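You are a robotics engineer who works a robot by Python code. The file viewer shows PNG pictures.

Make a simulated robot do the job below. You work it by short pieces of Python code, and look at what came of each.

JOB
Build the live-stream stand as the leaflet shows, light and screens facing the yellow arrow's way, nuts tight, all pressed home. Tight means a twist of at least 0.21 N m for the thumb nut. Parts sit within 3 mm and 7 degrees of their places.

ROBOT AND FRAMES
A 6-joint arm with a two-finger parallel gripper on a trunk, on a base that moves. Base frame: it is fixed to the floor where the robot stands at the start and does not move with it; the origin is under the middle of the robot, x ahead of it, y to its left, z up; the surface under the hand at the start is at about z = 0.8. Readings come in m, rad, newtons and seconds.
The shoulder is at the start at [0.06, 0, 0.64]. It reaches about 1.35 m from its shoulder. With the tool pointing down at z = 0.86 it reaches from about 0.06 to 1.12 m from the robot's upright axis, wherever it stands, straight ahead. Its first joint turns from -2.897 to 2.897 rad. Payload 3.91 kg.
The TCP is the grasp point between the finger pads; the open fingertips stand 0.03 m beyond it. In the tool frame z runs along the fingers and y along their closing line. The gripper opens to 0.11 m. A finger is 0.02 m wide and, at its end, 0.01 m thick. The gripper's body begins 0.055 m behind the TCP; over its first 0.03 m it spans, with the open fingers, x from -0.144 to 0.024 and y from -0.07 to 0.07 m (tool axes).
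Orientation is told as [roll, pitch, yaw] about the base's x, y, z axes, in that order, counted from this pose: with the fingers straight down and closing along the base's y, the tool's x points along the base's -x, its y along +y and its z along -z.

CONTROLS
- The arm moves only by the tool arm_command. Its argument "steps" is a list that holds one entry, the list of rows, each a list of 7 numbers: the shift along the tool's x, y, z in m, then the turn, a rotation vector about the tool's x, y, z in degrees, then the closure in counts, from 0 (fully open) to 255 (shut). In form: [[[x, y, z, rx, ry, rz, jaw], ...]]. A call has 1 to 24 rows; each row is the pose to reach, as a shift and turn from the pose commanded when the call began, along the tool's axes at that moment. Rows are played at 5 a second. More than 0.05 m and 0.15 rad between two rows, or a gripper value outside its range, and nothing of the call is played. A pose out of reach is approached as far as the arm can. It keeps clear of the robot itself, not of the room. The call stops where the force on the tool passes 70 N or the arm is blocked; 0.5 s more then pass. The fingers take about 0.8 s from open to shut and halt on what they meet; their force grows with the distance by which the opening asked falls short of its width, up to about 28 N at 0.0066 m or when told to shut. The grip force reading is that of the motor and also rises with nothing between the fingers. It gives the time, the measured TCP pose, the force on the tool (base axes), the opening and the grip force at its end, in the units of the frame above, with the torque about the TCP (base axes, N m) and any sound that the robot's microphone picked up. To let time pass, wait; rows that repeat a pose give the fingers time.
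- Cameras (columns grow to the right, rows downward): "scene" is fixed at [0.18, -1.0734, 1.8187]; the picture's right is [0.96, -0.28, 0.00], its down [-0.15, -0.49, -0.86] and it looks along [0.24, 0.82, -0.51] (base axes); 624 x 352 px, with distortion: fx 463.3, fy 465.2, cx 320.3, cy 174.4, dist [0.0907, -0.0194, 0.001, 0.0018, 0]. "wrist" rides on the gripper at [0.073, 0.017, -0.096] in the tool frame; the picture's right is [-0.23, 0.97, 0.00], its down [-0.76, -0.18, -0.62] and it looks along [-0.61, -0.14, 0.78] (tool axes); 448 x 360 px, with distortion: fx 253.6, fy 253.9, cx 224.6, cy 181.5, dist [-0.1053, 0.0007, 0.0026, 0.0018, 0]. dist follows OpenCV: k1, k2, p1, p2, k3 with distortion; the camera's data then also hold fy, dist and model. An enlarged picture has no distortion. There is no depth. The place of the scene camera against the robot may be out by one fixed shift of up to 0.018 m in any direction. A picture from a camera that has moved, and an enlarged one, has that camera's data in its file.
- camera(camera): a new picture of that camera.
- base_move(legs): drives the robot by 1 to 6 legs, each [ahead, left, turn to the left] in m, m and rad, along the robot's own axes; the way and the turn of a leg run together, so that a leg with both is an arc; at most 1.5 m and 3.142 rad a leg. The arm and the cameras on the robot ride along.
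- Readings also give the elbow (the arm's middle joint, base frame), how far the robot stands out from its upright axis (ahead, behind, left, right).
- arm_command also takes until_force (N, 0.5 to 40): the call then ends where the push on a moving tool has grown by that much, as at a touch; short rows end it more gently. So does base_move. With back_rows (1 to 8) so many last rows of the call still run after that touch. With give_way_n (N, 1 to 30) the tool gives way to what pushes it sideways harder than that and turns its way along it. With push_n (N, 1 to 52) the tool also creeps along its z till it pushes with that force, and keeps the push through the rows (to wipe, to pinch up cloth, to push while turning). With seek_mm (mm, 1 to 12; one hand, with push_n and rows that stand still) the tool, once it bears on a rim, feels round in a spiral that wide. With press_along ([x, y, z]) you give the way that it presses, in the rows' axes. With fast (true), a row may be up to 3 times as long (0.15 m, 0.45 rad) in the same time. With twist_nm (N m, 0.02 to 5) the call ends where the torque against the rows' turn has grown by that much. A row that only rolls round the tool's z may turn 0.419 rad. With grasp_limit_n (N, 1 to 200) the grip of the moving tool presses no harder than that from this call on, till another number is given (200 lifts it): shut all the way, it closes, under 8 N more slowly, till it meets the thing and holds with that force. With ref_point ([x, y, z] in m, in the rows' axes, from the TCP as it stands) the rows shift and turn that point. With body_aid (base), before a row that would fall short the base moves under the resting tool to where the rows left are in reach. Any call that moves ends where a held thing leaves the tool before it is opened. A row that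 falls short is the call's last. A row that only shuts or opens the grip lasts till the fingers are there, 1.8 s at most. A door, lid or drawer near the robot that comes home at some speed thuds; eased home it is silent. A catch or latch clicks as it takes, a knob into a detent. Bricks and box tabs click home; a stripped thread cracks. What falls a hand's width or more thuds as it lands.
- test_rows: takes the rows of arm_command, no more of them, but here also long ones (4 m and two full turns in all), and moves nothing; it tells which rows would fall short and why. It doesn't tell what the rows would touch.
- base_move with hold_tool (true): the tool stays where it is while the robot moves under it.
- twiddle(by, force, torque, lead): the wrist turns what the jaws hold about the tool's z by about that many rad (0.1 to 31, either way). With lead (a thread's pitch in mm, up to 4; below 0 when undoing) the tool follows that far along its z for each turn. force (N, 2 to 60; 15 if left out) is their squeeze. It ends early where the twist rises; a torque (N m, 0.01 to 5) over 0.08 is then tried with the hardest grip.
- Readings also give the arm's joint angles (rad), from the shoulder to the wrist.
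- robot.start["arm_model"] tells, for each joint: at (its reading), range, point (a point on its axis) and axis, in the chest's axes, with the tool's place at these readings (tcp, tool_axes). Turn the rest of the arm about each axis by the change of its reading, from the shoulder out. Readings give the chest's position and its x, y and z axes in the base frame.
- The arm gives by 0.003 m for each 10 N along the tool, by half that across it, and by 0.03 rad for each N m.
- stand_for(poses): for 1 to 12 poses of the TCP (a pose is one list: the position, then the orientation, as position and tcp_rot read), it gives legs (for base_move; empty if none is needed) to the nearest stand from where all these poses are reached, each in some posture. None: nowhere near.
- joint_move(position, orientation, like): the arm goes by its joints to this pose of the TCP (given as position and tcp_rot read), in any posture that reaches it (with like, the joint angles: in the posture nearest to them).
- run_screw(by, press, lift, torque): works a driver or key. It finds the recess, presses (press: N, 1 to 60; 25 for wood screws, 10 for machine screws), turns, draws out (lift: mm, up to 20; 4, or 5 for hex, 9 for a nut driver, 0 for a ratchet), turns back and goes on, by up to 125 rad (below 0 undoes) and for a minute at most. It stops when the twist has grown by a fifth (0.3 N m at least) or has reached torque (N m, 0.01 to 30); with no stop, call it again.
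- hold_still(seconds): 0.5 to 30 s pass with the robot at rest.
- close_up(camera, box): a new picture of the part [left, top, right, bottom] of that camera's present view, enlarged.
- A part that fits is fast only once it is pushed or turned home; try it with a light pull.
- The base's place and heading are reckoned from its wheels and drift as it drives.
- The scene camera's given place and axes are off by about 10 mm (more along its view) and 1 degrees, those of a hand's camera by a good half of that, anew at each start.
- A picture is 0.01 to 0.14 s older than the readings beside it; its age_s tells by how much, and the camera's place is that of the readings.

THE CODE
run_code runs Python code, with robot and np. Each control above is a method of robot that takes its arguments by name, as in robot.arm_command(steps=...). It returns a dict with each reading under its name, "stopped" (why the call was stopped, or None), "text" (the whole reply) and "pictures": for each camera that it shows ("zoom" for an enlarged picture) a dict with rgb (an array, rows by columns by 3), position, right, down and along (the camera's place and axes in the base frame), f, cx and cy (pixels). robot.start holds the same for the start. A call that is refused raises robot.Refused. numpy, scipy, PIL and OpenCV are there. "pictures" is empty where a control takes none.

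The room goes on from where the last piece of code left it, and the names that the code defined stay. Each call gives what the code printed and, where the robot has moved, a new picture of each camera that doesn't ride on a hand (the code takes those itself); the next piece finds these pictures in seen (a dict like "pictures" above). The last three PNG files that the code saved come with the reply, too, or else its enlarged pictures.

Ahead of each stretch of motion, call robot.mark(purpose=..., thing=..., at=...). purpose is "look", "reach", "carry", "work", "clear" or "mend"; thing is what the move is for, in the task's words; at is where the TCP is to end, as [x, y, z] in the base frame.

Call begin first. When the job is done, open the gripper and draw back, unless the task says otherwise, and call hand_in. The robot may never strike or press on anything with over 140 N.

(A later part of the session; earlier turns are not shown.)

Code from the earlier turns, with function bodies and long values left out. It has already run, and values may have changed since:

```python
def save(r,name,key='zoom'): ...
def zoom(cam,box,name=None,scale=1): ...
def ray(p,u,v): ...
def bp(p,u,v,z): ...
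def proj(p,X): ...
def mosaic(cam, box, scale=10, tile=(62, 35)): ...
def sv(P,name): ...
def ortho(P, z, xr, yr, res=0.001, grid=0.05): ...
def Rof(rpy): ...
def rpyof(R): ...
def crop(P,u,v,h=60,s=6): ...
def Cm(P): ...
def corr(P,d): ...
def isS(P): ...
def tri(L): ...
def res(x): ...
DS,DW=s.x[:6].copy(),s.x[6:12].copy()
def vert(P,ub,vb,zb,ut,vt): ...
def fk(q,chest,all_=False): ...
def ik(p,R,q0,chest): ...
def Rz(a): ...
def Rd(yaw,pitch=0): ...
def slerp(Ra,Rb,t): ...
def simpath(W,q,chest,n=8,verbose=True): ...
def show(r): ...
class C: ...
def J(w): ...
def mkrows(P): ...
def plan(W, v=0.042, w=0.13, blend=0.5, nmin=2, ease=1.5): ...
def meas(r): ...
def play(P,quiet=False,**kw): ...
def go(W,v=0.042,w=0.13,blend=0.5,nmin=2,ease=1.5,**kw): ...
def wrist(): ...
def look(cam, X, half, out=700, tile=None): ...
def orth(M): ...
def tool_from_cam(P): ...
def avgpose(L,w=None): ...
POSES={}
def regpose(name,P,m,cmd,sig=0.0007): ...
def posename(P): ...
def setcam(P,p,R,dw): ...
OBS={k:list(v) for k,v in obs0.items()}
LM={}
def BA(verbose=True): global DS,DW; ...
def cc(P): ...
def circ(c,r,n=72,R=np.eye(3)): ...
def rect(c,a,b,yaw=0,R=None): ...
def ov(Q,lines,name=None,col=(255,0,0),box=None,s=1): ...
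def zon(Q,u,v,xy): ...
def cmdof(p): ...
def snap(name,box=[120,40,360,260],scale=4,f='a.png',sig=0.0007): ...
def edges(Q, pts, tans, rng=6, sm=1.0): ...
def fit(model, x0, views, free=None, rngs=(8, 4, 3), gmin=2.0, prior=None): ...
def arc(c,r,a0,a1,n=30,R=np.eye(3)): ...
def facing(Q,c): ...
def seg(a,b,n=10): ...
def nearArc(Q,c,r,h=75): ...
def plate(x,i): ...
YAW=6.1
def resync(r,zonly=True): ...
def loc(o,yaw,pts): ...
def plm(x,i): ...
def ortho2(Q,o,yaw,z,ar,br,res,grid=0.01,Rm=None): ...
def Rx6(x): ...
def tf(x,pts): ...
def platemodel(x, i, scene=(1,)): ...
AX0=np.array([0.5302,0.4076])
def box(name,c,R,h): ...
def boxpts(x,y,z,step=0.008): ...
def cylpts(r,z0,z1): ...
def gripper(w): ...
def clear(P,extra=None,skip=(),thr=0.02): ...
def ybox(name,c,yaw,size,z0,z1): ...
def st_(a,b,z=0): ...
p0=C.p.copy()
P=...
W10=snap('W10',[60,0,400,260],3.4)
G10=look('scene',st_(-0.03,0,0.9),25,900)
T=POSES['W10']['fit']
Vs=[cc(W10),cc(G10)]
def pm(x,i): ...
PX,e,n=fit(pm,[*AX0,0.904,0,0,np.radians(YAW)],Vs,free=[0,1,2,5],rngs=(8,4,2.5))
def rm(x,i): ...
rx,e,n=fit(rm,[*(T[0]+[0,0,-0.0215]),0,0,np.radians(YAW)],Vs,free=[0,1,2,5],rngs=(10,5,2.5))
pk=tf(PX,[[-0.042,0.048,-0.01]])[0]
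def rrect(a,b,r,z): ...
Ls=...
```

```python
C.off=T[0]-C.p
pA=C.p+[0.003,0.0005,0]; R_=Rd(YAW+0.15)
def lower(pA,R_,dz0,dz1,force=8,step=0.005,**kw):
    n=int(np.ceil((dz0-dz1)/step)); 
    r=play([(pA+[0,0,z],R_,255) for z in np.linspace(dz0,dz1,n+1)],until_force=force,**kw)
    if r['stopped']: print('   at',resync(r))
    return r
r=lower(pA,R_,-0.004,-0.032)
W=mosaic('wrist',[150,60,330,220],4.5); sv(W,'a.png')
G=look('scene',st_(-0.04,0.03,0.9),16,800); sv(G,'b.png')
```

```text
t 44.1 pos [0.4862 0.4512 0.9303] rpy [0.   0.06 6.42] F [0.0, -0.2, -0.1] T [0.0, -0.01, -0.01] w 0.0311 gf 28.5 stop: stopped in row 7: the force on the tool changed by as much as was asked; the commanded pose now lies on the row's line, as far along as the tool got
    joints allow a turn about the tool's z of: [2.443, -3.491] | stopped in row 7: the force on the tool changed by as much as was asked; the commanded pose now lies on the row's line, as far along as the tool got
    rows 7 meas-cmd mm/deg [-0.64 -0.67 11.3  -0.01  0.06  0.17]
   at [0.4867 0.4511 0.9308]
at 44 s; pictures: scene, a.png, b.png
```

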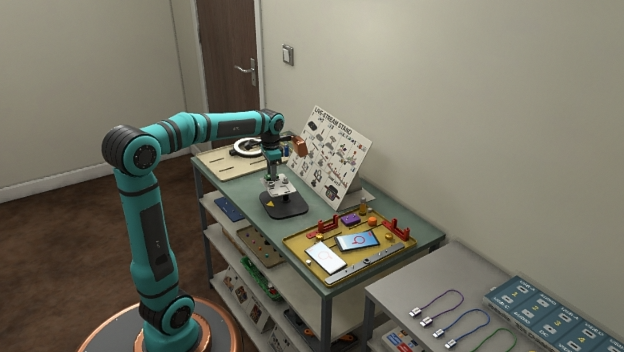

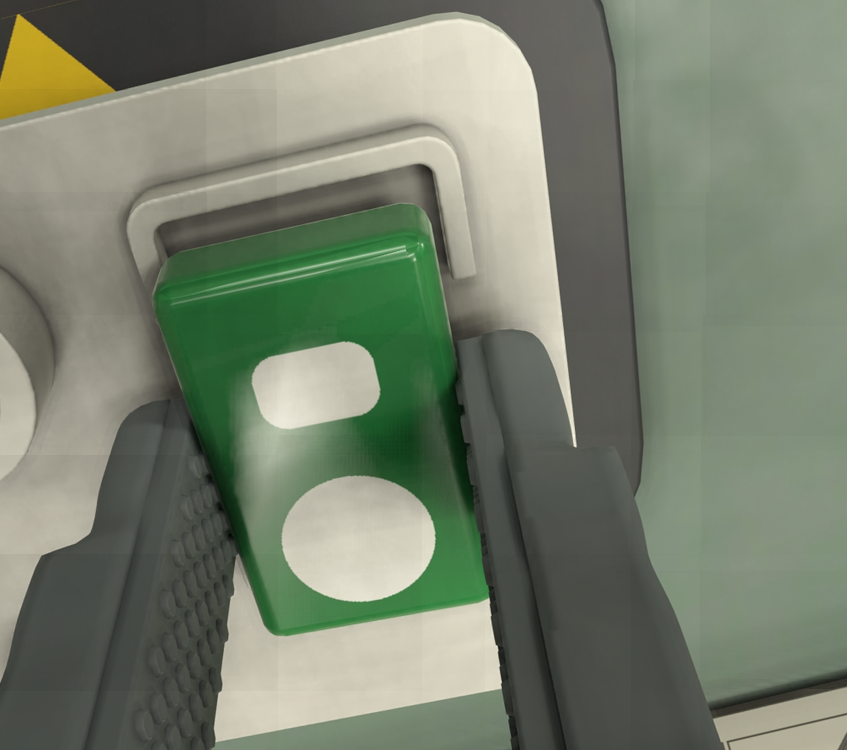

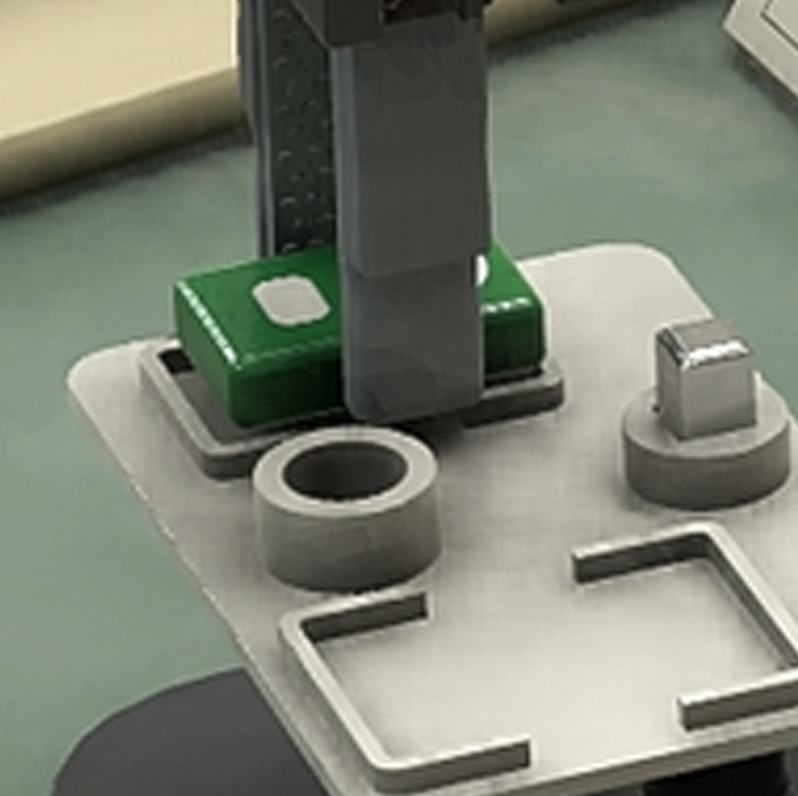

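```python
W11=snap('W11',[100,20,380,240],4,f=None); G11=look('scene',st_(-0.03,0,0.9),25,900)
def refpose(name,model,views0):
    pass
Vs=[cc(W11),cc(G11)]
def pm2(x,i):
    if i==1: return pm(x,1)
    z=-0.006
    L=[arc([-0.058,0,0.004],0.0095,0,360,40),seg([-0.07,0.0777,-0.01],[-0.04,0.0777,-0.01],15),seg([-0.0688,0.034,z],[-0.0688,0.061,z],12),seg([-0.067,0.0648,z],[-0.056,0.0648,z],8),seg([0.018,0.035,-0.01],[0.018,0.055,-0.01],10)]
    return [tf(x,l) for l in L]
P1,e,n=fit(pm2,PX,Vs,free=[0,1,2,5],rngs=(14,6,2.5)); print('plate',P1[:3],np.degrees(P1[3:]),e)
def rm2(x,i):
    L=[arc([0.0114,0,0],0.0097,0,360,40)] if i==0 else []
    L+=[seg([-0.0109+s*0.0048,-0.004,0],[-0.0109+s*0.0048,0.004,0],6) for s in(-1,1)]+[seg([-0.0129,s*0.0072,0],[-0.0089,s*0.0072,0],5) for s in(-1,1)]
    return [tf(x,l) for l in L]
T=(POSES['W11']['p'],POSES['W11']['R'])
r1,e,n=fit(rm2,[*(T[0]+[-0.0016,-0.0003,-0.020]),0,0,np.radians(YAW)],Vs,free=[0,1,2,5],rngs=(12,5,2.5)); print('remote',r1[:3],np.degrees(r1[3:]),e)
pk=tf(P1,[[-0.042,0.048,-0.01]])[0]; print('pocket',pk,pk-r1[:3],T[0])
Ls=[tf(r1,rrect(0.051,0.031,0.002,z)) for z in(-0.002,-0.011)]+[tf(P1,rrect(0.0535,0.0335,0.001,-0.006)+[-0.042,0.048,0])]
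ov(Vs[0],Ls+pm2(P1,0),'a.png'); ov(Vs[1],Ls,'b.png',box=[150,220,520,500],s=3)
```

```text
W11 cam-cmd [ 0.3 -0.8  0.5] [-0.1   0.09  0.07]
plate [0.5297 0.4087 0.9035] [0.     0.     6.5485] 0.900308561494072
remote [0.4849 0.4507 0.9105] [0.     0.     6.4645] 0.26501427903416247
pocket [0.4825 0.4515 0.8935] [-0.0023  0.0008 -0.017 ] [0.4867 0.4511 0.9308]
at 44 s; pictures: a.png, b.png
```

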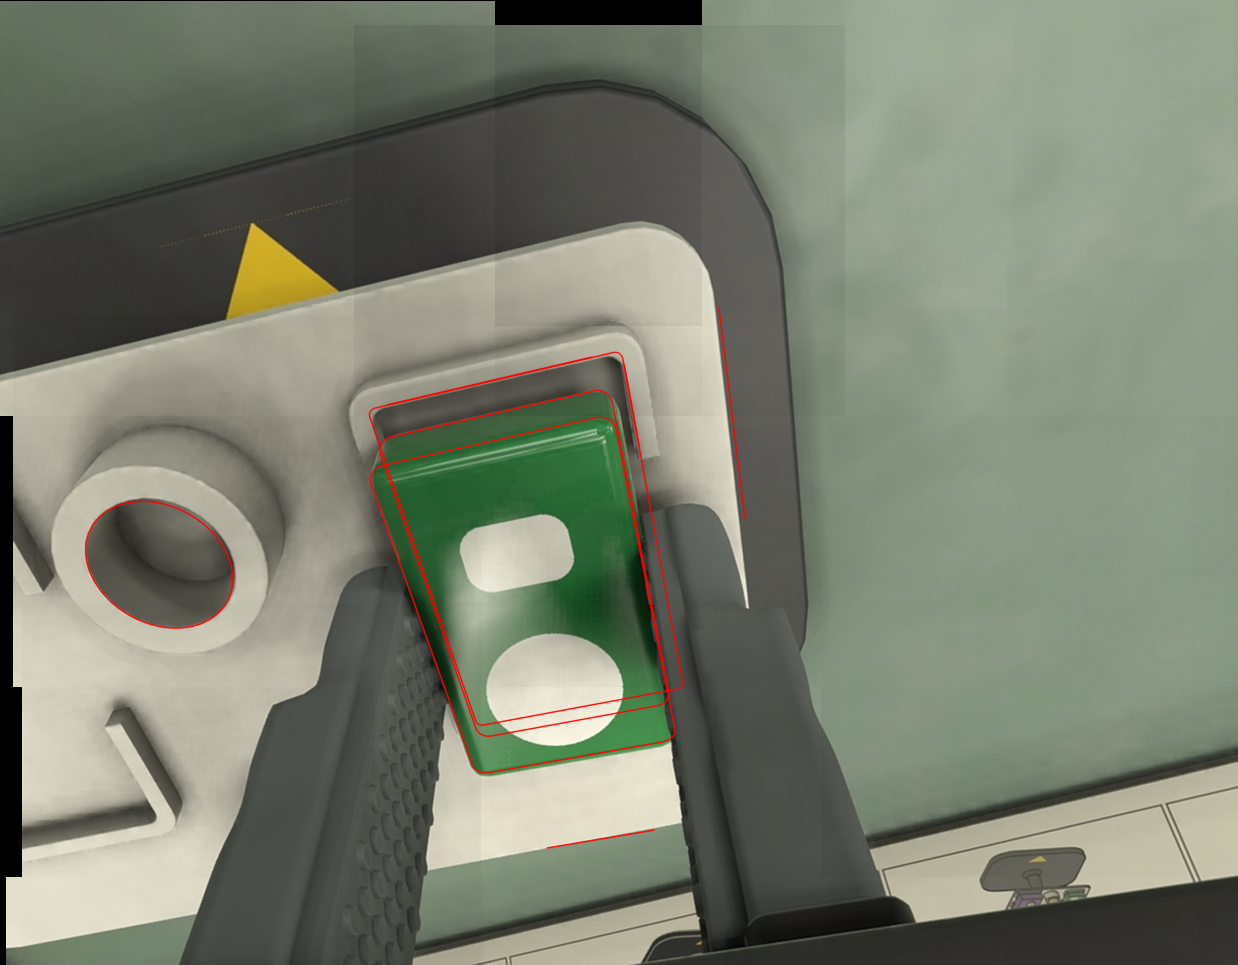

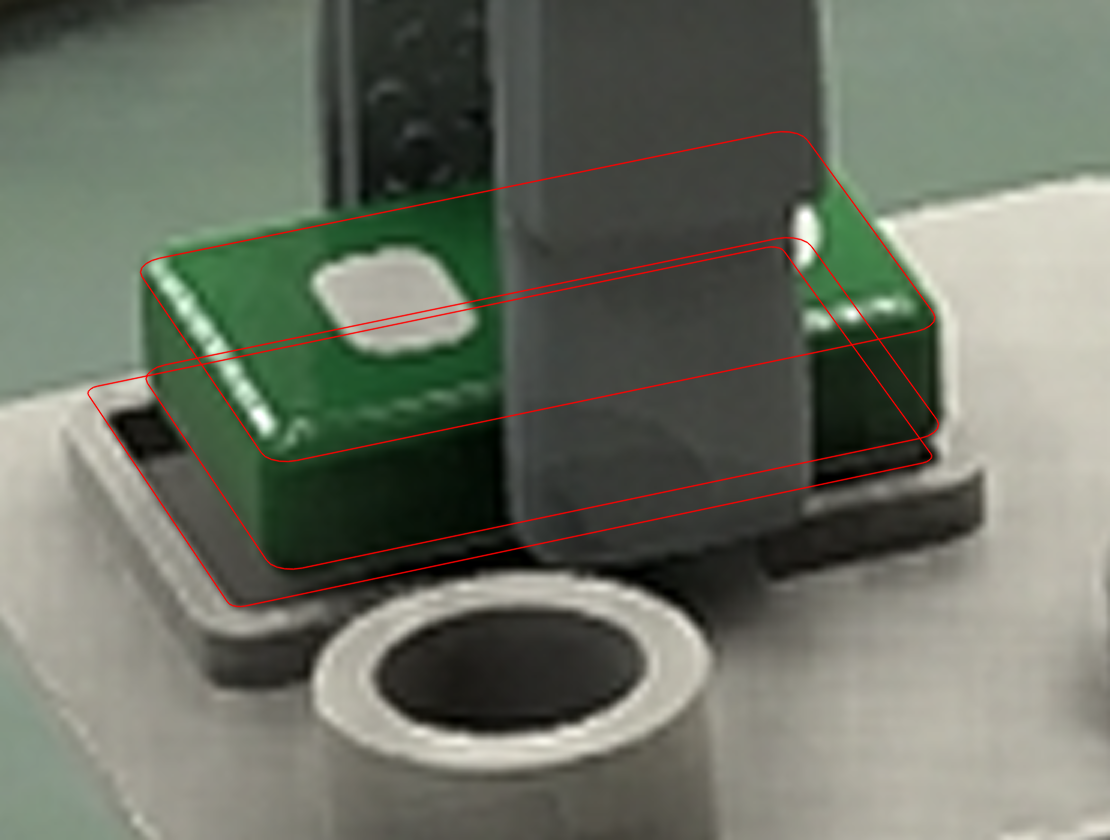

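```python
robot.mark(purpose='mend',thing='green remote',at=[pk[0],pk[1],0.926])
pA=C.p+[-0.0014,0.0004,0]; R_=Rd(YAW-0.2)
r=play([(pA+[0,0,z],R_,255) for z in (0.0003,0.0003,-0.003,-0.006,-0.009)],until_force=8); print(resync(r))
W=mosaic('wrist',[150,60,330,220],4.5); sv(W,'a.png')
G=look('scene',st_(-0.04,0.03,0.9),16,800); sv(G,'b.png')
```

```text
t 45.7 pos [0.484  0.4508 0.9285] rpy [-0.23  0.06  5.84] F [0.1, -0.1, 1.2] T [0.0, -0.08, 0.03] w 0.0311 gf 27.7 stop: stopped in row 5: the force on the tool changed by as much as was asked; the commanded pose now lies on the row's line, as far along as the tool got
    joints allow a turn about the tool's z of: [2.443, -3.491] | stopped in row 5: the force on the tool changed by as much as was asked; the commanded pose now lies on the row's line, as far along as the tool got
    rows 5 meas-cmd mm/deg [-1.44 -1.47  6.84 -0.23  0.03 -0.06]
[0.485  0.4512 0.9292]
at 46 s; pictures: scene, a.png, b.png
```

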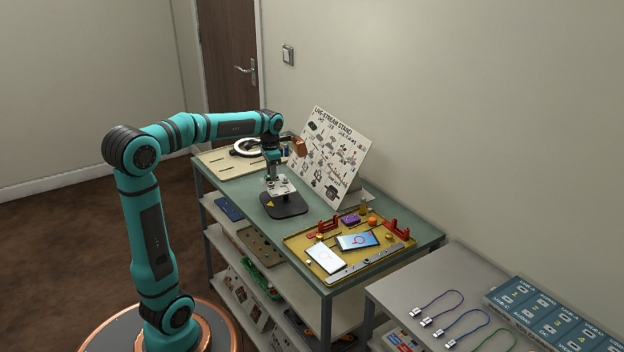

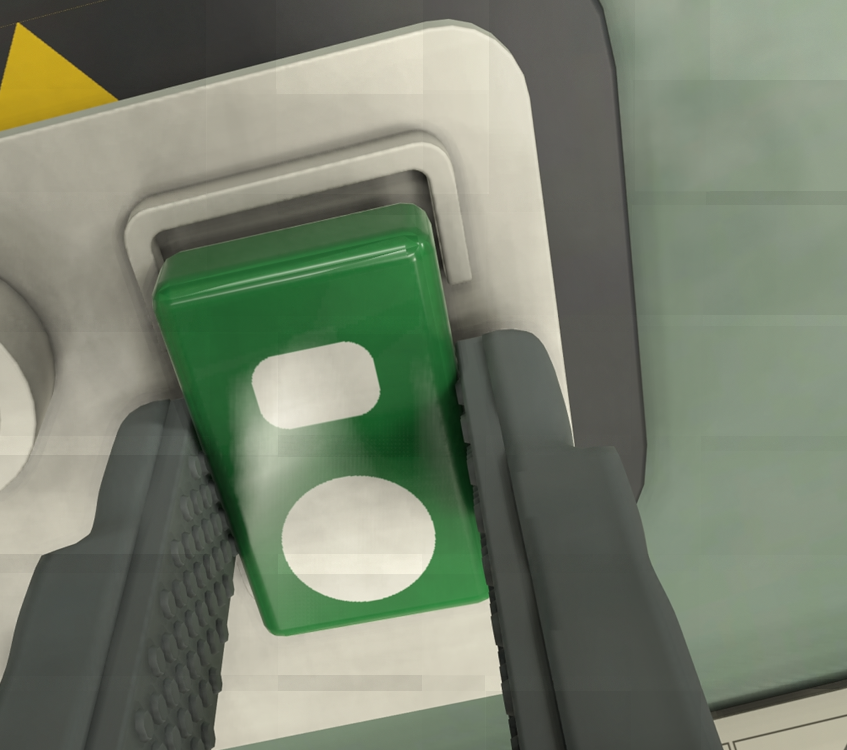

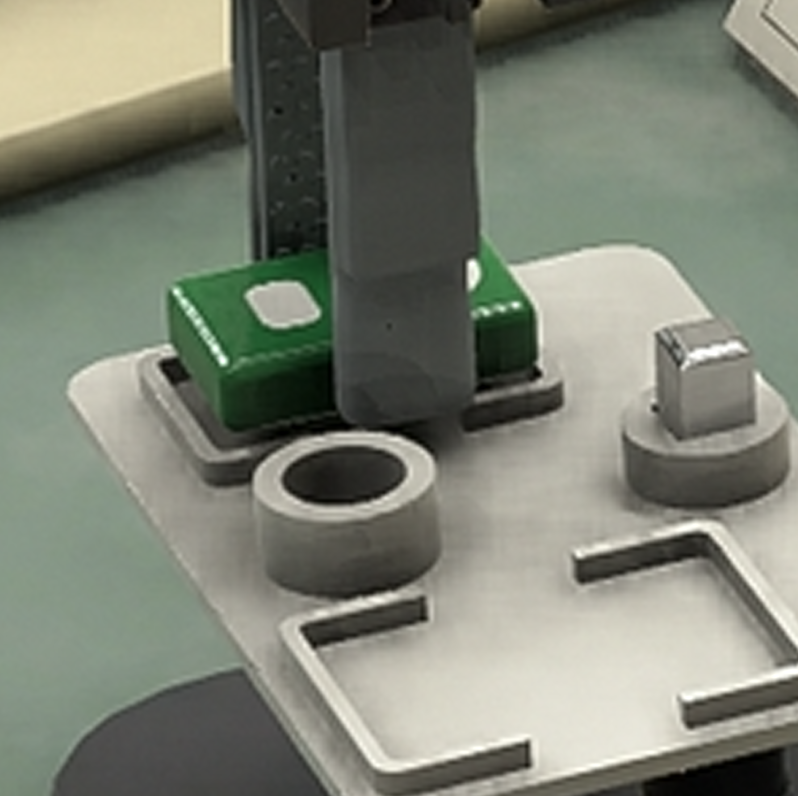

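```python
robot.mark(purpose='work',thing='green remote',at=[pk[0],pk[1],0.926])
r=play([(C.p,C.R,255)]*3,push_n=15,seek_mm=2.5); print(resync(r,False))
W=mosaic('wrist',[150,60,330,220],4.5); sv(W,'a.png')
G=look('scene',st_(-0.04,0.03,0.9),16,800); sv(G,'b.png')
```

```text
t 51.9 pos [0.4831 0.452  0.9222] rpy [ 2.81 -2.58  5.84] F [0.0, -0.5, 5.1] T [0.04, -0.03, 0.01] w 0.0311 gf 28.5 stop: stopped in row 3: it sank and bears again, or is held from two sides; the commanded pose is now the measured one
    mean force: [-0.11, 0.02, 7.85] | joints allow a turn about the tool's z of: [2.443, -3.491] | the tool went since the first touch: [-0.0021, 0.0014, -0.0066] | stopped in row 3: it sank and bears again, or is held from two sides; the commanded pose is now the measured one
    rows 3 meas-cmd mm/deg [-2.34 -0.27 -6.56  3.06 -2.28  0.01]
[0.4835 0.4528 0.9227]
at 52 s; pictures: scene, a.png, b.png
```

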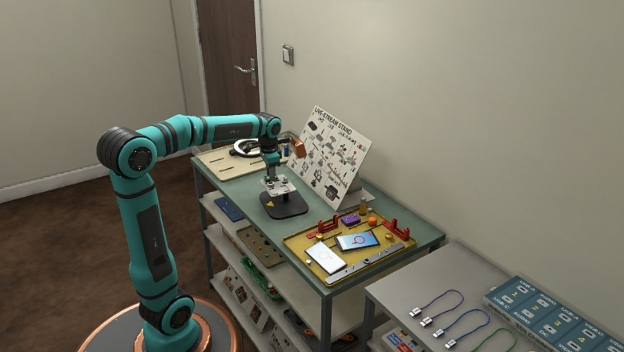

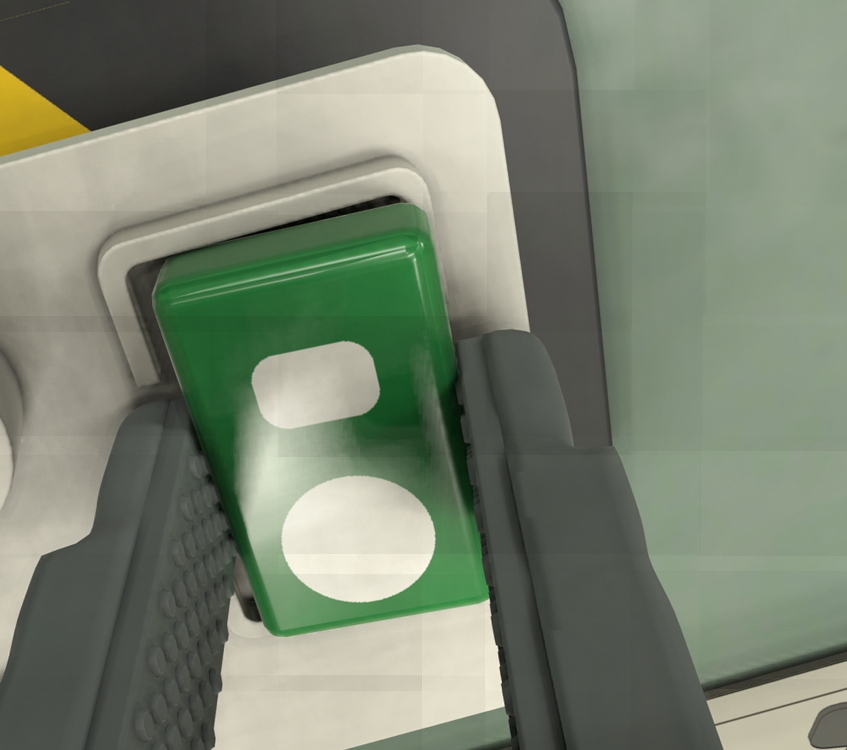

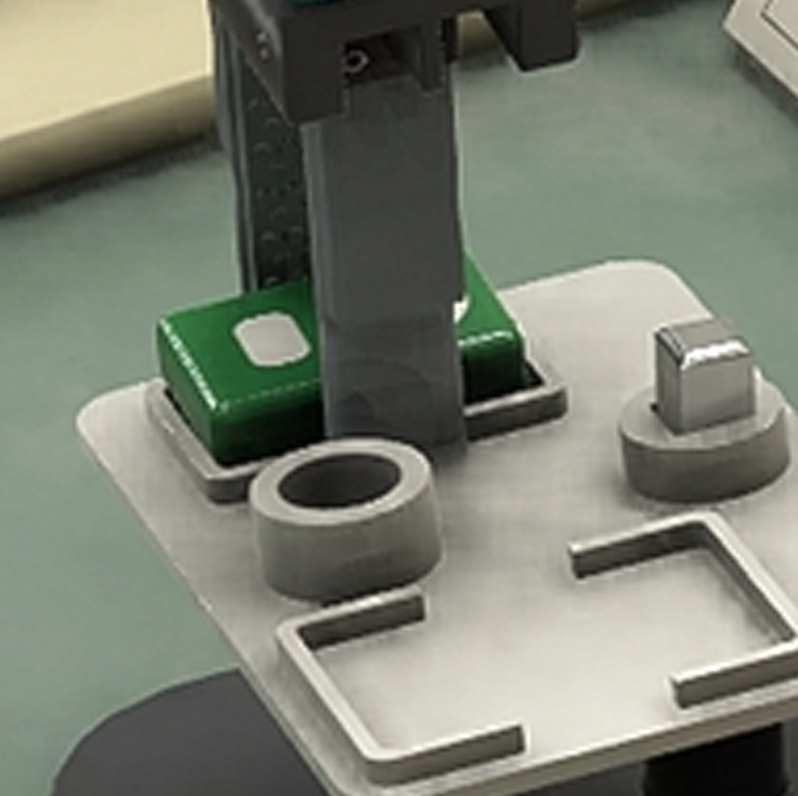

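```python
C.R=meas(r)[1]
W12=snap('W12',[60,20,380,240],4,f=None); G12=look('scene',st_(-0.03,0,0.89),28,1000)
Vs=[cc(W12),cc(G12)]
def pmS(x,i=1):
    z=-0.006
    L=[arc([-0.058,0,0.004],0.0095,0,360,40),seg([0.018,-0.065,-0.01],[0.018,-0.03,-0.01],15),seg([0.018,0.065,-0.01],[0.018,0.04,-0.01],15),arc([0,0,0],0.013,180,330,15),
       seg([-0.005,0.0777,-0.01],[0.008,0.0777,-0.01],8),seg([-0.0795,0.06,-0.01],[-0.0795,0.02,-0.01],15),seg([-0.0795,-0.03,-0.01],[-0.0795,-0.065,-0.01],15),seg([-0.07,-0.0777,-0.014],[0.008,-0.0777,-0.014],25)]
    return [tf(x,l) for l in L]
Pa,e,n=fit(pmS,PX,[cc(G10)],free=[3,4],rngs=(6,3)); print('plate before',Pa[:3],np.degrees(Pa[3:]),e)
Pb,e,n=fit(pmS,[*PX[:3],-0.04,-0.03,PX[5]],[Vs[1]],free=[0,2,3,4,5],rngs=(14,8,3)); print('plate now',Pb[:3],np.degrees(Pb[3:]),e)
ov(Vs[1],pmS(Pb)+[circ([*AX0,0.8115],0.0198)],'b.png'); ov(Vs[0],pm2(Pb,0),'a.png')
print(proj(Vs[1],LM['arrT']))
```

```text
W12 cam-cmd [-0.6 -0.1  2.1] [-0.09 -0.01 -0.07]
plate before [0.5303 0.4074 0.9036] [ 0.0055 -0.0116  5.5709] 0.5094753558355755
plate now [0.5291 0.4074 0.9055] [-6.1399 -3.9187  5.4242] 0.2975571850471826
[[287.5383 849.279 ]]
at 52 s; pictures: b.png, a.png
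```

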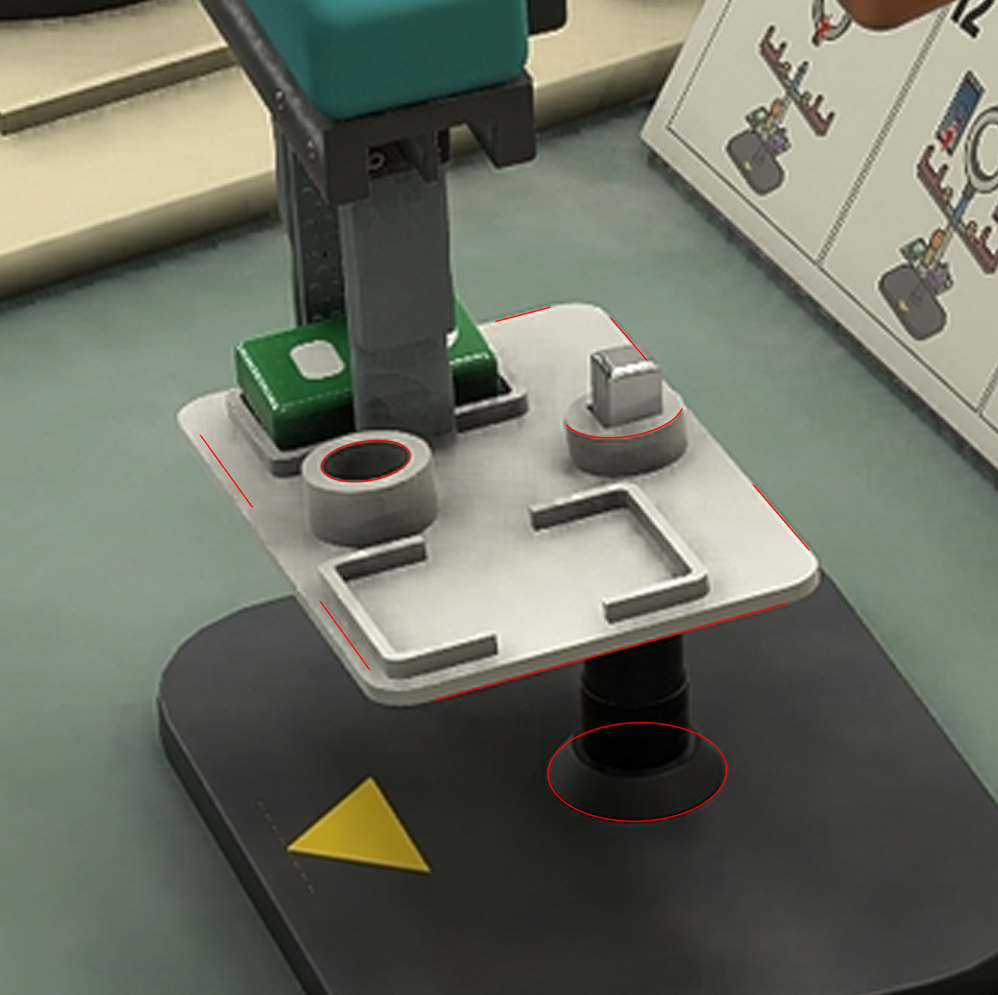

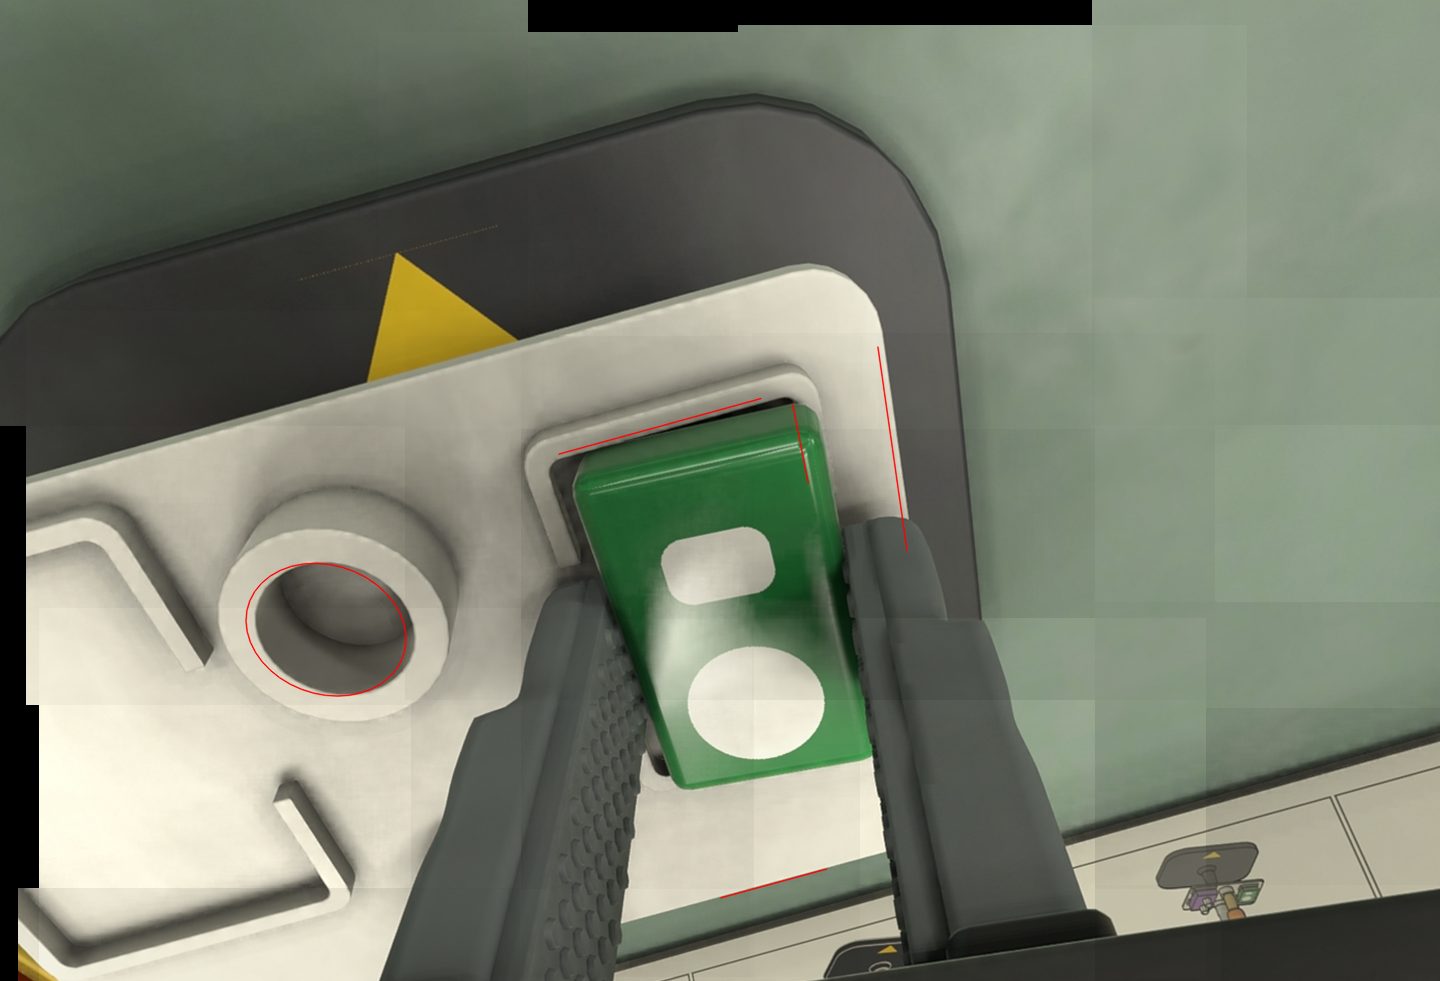

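```python
robot.mark(purpose='mend',thing='green remote',at=[0.4852,0.451,0.934])
pm_,Rm_=avgpose([meas(r),tool_from_cam(W12)]); C.p=pm_-C.off; C.R=Rm_
r=go([(C.p+[0,0,0.005],None,None),(cmdof([0.4848,0.4512,0.9345]),Rd(YAW-0.1),None)],v=0.01,w=0.03)
W13=snap('W13',[60,20,380,240],4,f=None); G13=look('scene',st_(-0.03,0,0.89),28,1000)
Vs=[cc(W13),cc(G13)]
ov(Vs[1],pmS(PX),'b.png'); ov(Vs[0],pm2(PX,0),'a.png')
```

```text
t 53.9 pos [0.4852 0.4514 0.9346] rpy [-0.17  0.06  5.84] F [0.2, -0.1, -0.2] T [0.03, -0.02, -0.05] w 0.0311 gf 28.1 stop: None
    joints allow a turn about the tool's z of: [2.443, -3.491]
    rows 5 meas-cmd mm/deg [-0.62 -0.65  0.22 -0.18  0.04 -0.16]
W13 cam-cmd [-0.1  0.1 -0.4] [-0.18  0.04 -0.25]
at 54 s; pictures: scene, b.png, a.png
```

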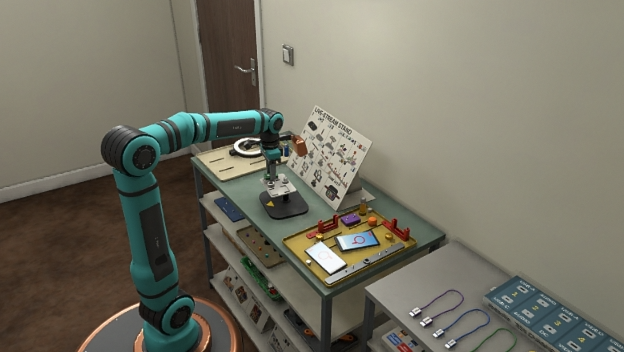

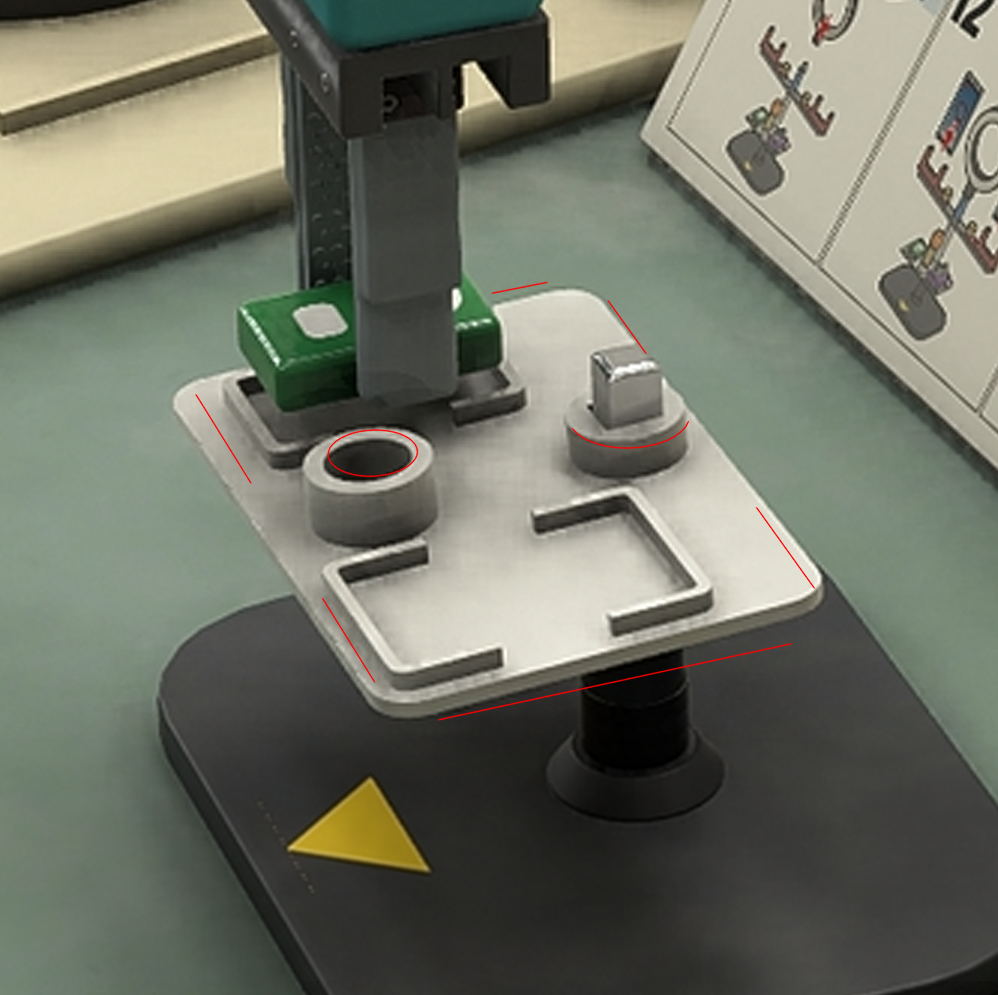

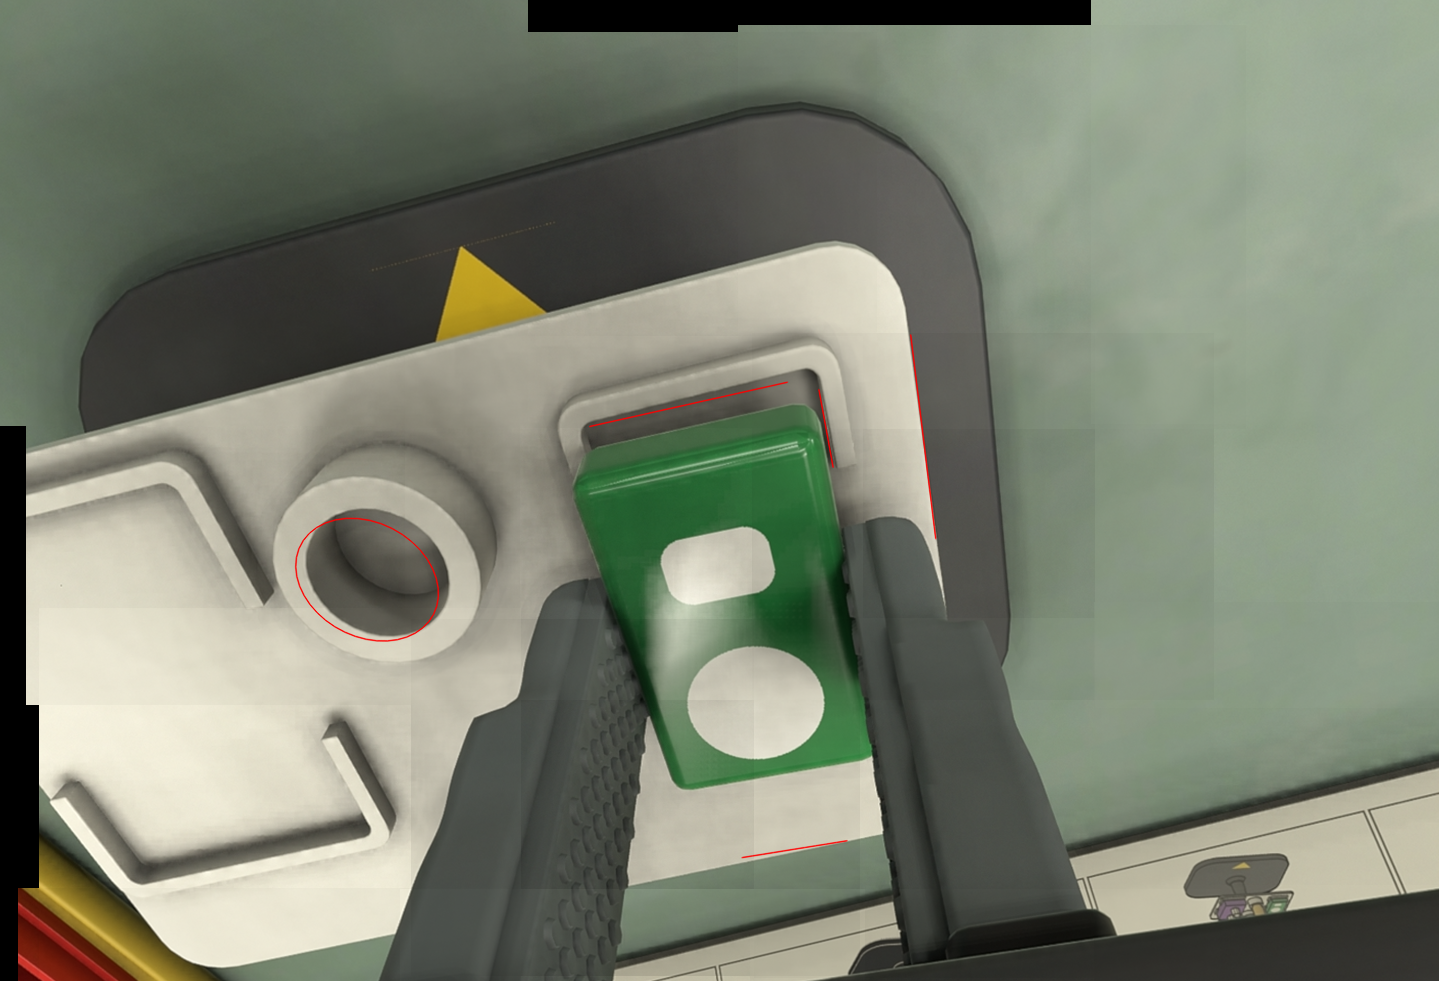

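```python
def pmB(x,i):
    if i==1:
        L=pmS(x); return L[:5]+L[7:]
    z=-0.006
    L=[arc([-0.058,0,0.004],0.0095,0,360,40),seg([-0.07,0.0777,-0.01],[-0.045,0.0777,-0.01],15),seg([-0.0688,0.034,z],[-0.0688,0.061,z],12),seg([-0.0748,-0.03,z],[-0.0748,-0.045,z],8),seg([0.018,0.04,-0.01],[0.018,0.055,-0.01],10),seg([0.018,-0.06,-0.01],[0.018,-0.045,-0.01],10)]
    return [tf(x,l) for l in L]
Pb,e,n=fit(pmB,[0.5295,0.4077,0.9048,-0.055,-0.06,PX[5]],Vs,rngs=(14,8,3)); print('plate now',Pb[:3],np.degrees(Pb[3:]),e)
ov(Vs[1],pmB(Pb,1),'b.png')
C.off=np.array([-0.0012,-0.0008,0.0])
RS=np.array([0.445,0.572])
robot.mark(purpose='mend',thing='green remote',at=[*RS,0.832])
p0=C.p.copy()
P=plan([(p0+[0,0,0.018],None,None),(cmdof([RS[0],RS[1],0.95]),None,None),(cmdof([*RS,0.838]),None,None)],blend=0.5,v=0.035)
clear(P[1:],extra={'w':0.032,'held':boxpts((-.026,.026),(-.016,.016),(0.02,0.032))})
play(P,quiet=True)
r=play([(cmdof([*RS,z]),C.R,255) for z in np.arange(0.836,0.8265,-0.0015)],until_force=2.5); print(resync(r))
```

```text
plate now [0.5303 0.4082 0.9048] [-3.077  -2.9627  5.4127] 1.0664813320668043
rows 8 clear: {'fingers-table': (4, 7), 'held-table': (2, 7)}
   end q [-0.82  0.03  1.98  0.    1.14  0.72] max step 0.06 err 0.0000 margin 0.59
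t 57.5 pos [0.4458 0.571  0.8325] rpy [-0.17  0.17  5.84] F [0.6, -0.3, 0.9] T [0.01, 0.02, -0.02] w 0.0311 gf 28.6 stop: stopped in row 4: the force on the tool changed by as much as was asked; the commanded pose now lies on the row's line, as far along as the tool got
    joints allow a turn about the tool's z of: [2.269, -3.665] | stopped in row 4: the force on the tool changed by as much as was asked; the commanded pose now lies on the row's line, as far along as the tool got
    rows 7 meas-cmd mm/deg [-0.4  -1.8   5.5  -0.19  0.15 -0.16]
[0.447  0.571  0.8329]
at 58 s; pictures: scene, b.png
```

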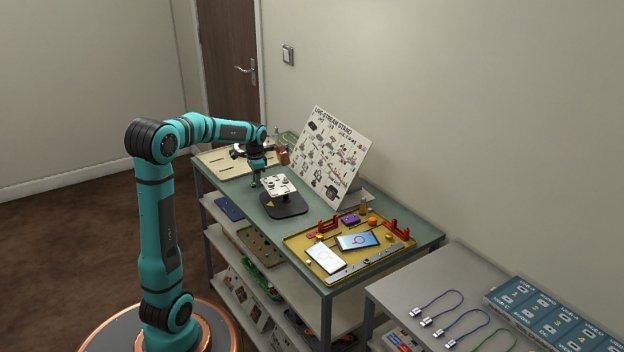

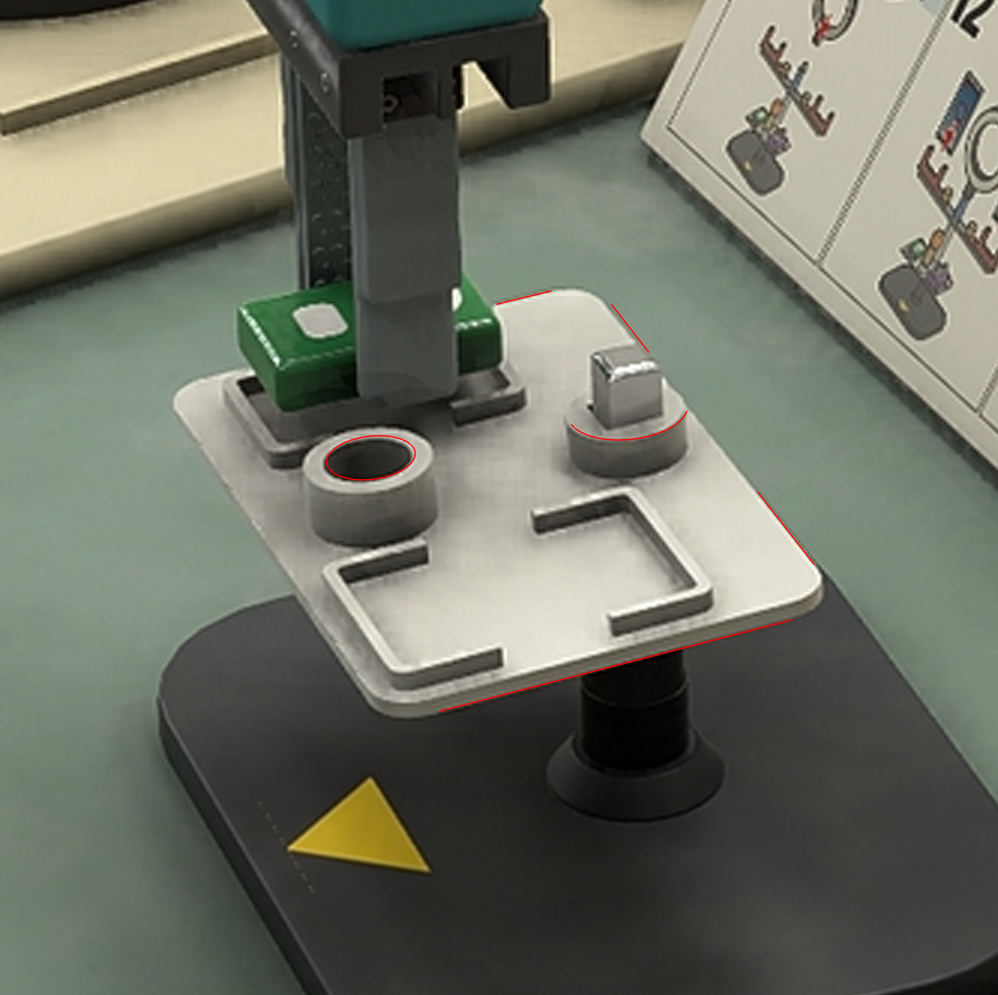

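```python
RSP=np.array([0.4464,0.571,0.8327])
p0=C.p.copy()
play([(p0,C.R,J(0.046))],quiet=True)
robot.mark(purpose='mend',thing='accessory tray',at=[*AX0,0.925])
Rtilt=Rx6(Pb)@Rz(-Pb[5]); Rg=Rtilt@Rd(-84.2)
hubp=Pb[:3].copy()
P=plan([(p0+[0,0,0.05],None,None),(cmdof([0.47,0.53,0.975]),Rd(-30),J(0.042)),(cmdof(hubp+Rtilt@[0,0,0.075]),Rg,None),(cmdof(hubp+Rtilt@[0,0,0.05]),None,None)],blend=0.5,w=0.146)
clear(P[1:])
r=play(P)
W14=snap('W14',[40,0,448,260],3.0); G14=look('scene',st_(-0.03,0,0.89),28,1000)
Vs=[cc(W14),cc(G14)]
ov(Vs[1],pmB(Pb,1),'b.png')
```

```text
rows 14 clear: {'fingers-black': (9, 13)}
   end q [-0.53 -0.08  1.88 -0.07  1.33  2.02] max step 0.12 err 0.0000 margin 0.62
t 62.4 pos [0.5278 0.4097 0.954 ] rpy [  2.86  -3.21 -84.63] F [-0.8, 0.1, -0.4] T [0.04, 0.03, 0.03] w 0.0431 gf 0.1 stop: None
    joints allow a turn about the tool's z of: [0.873, -4.887]
    rows 15 meas-cmd mm/deg [-0.85 -1.71 -0.67 -0.12  0.07 -0.27]
W14 cam-cmd [ 0.1 -1.8  0.4] [-0.02  0.12 -0.25]
at 62 s; pictures: scene, a.png, b.png
```

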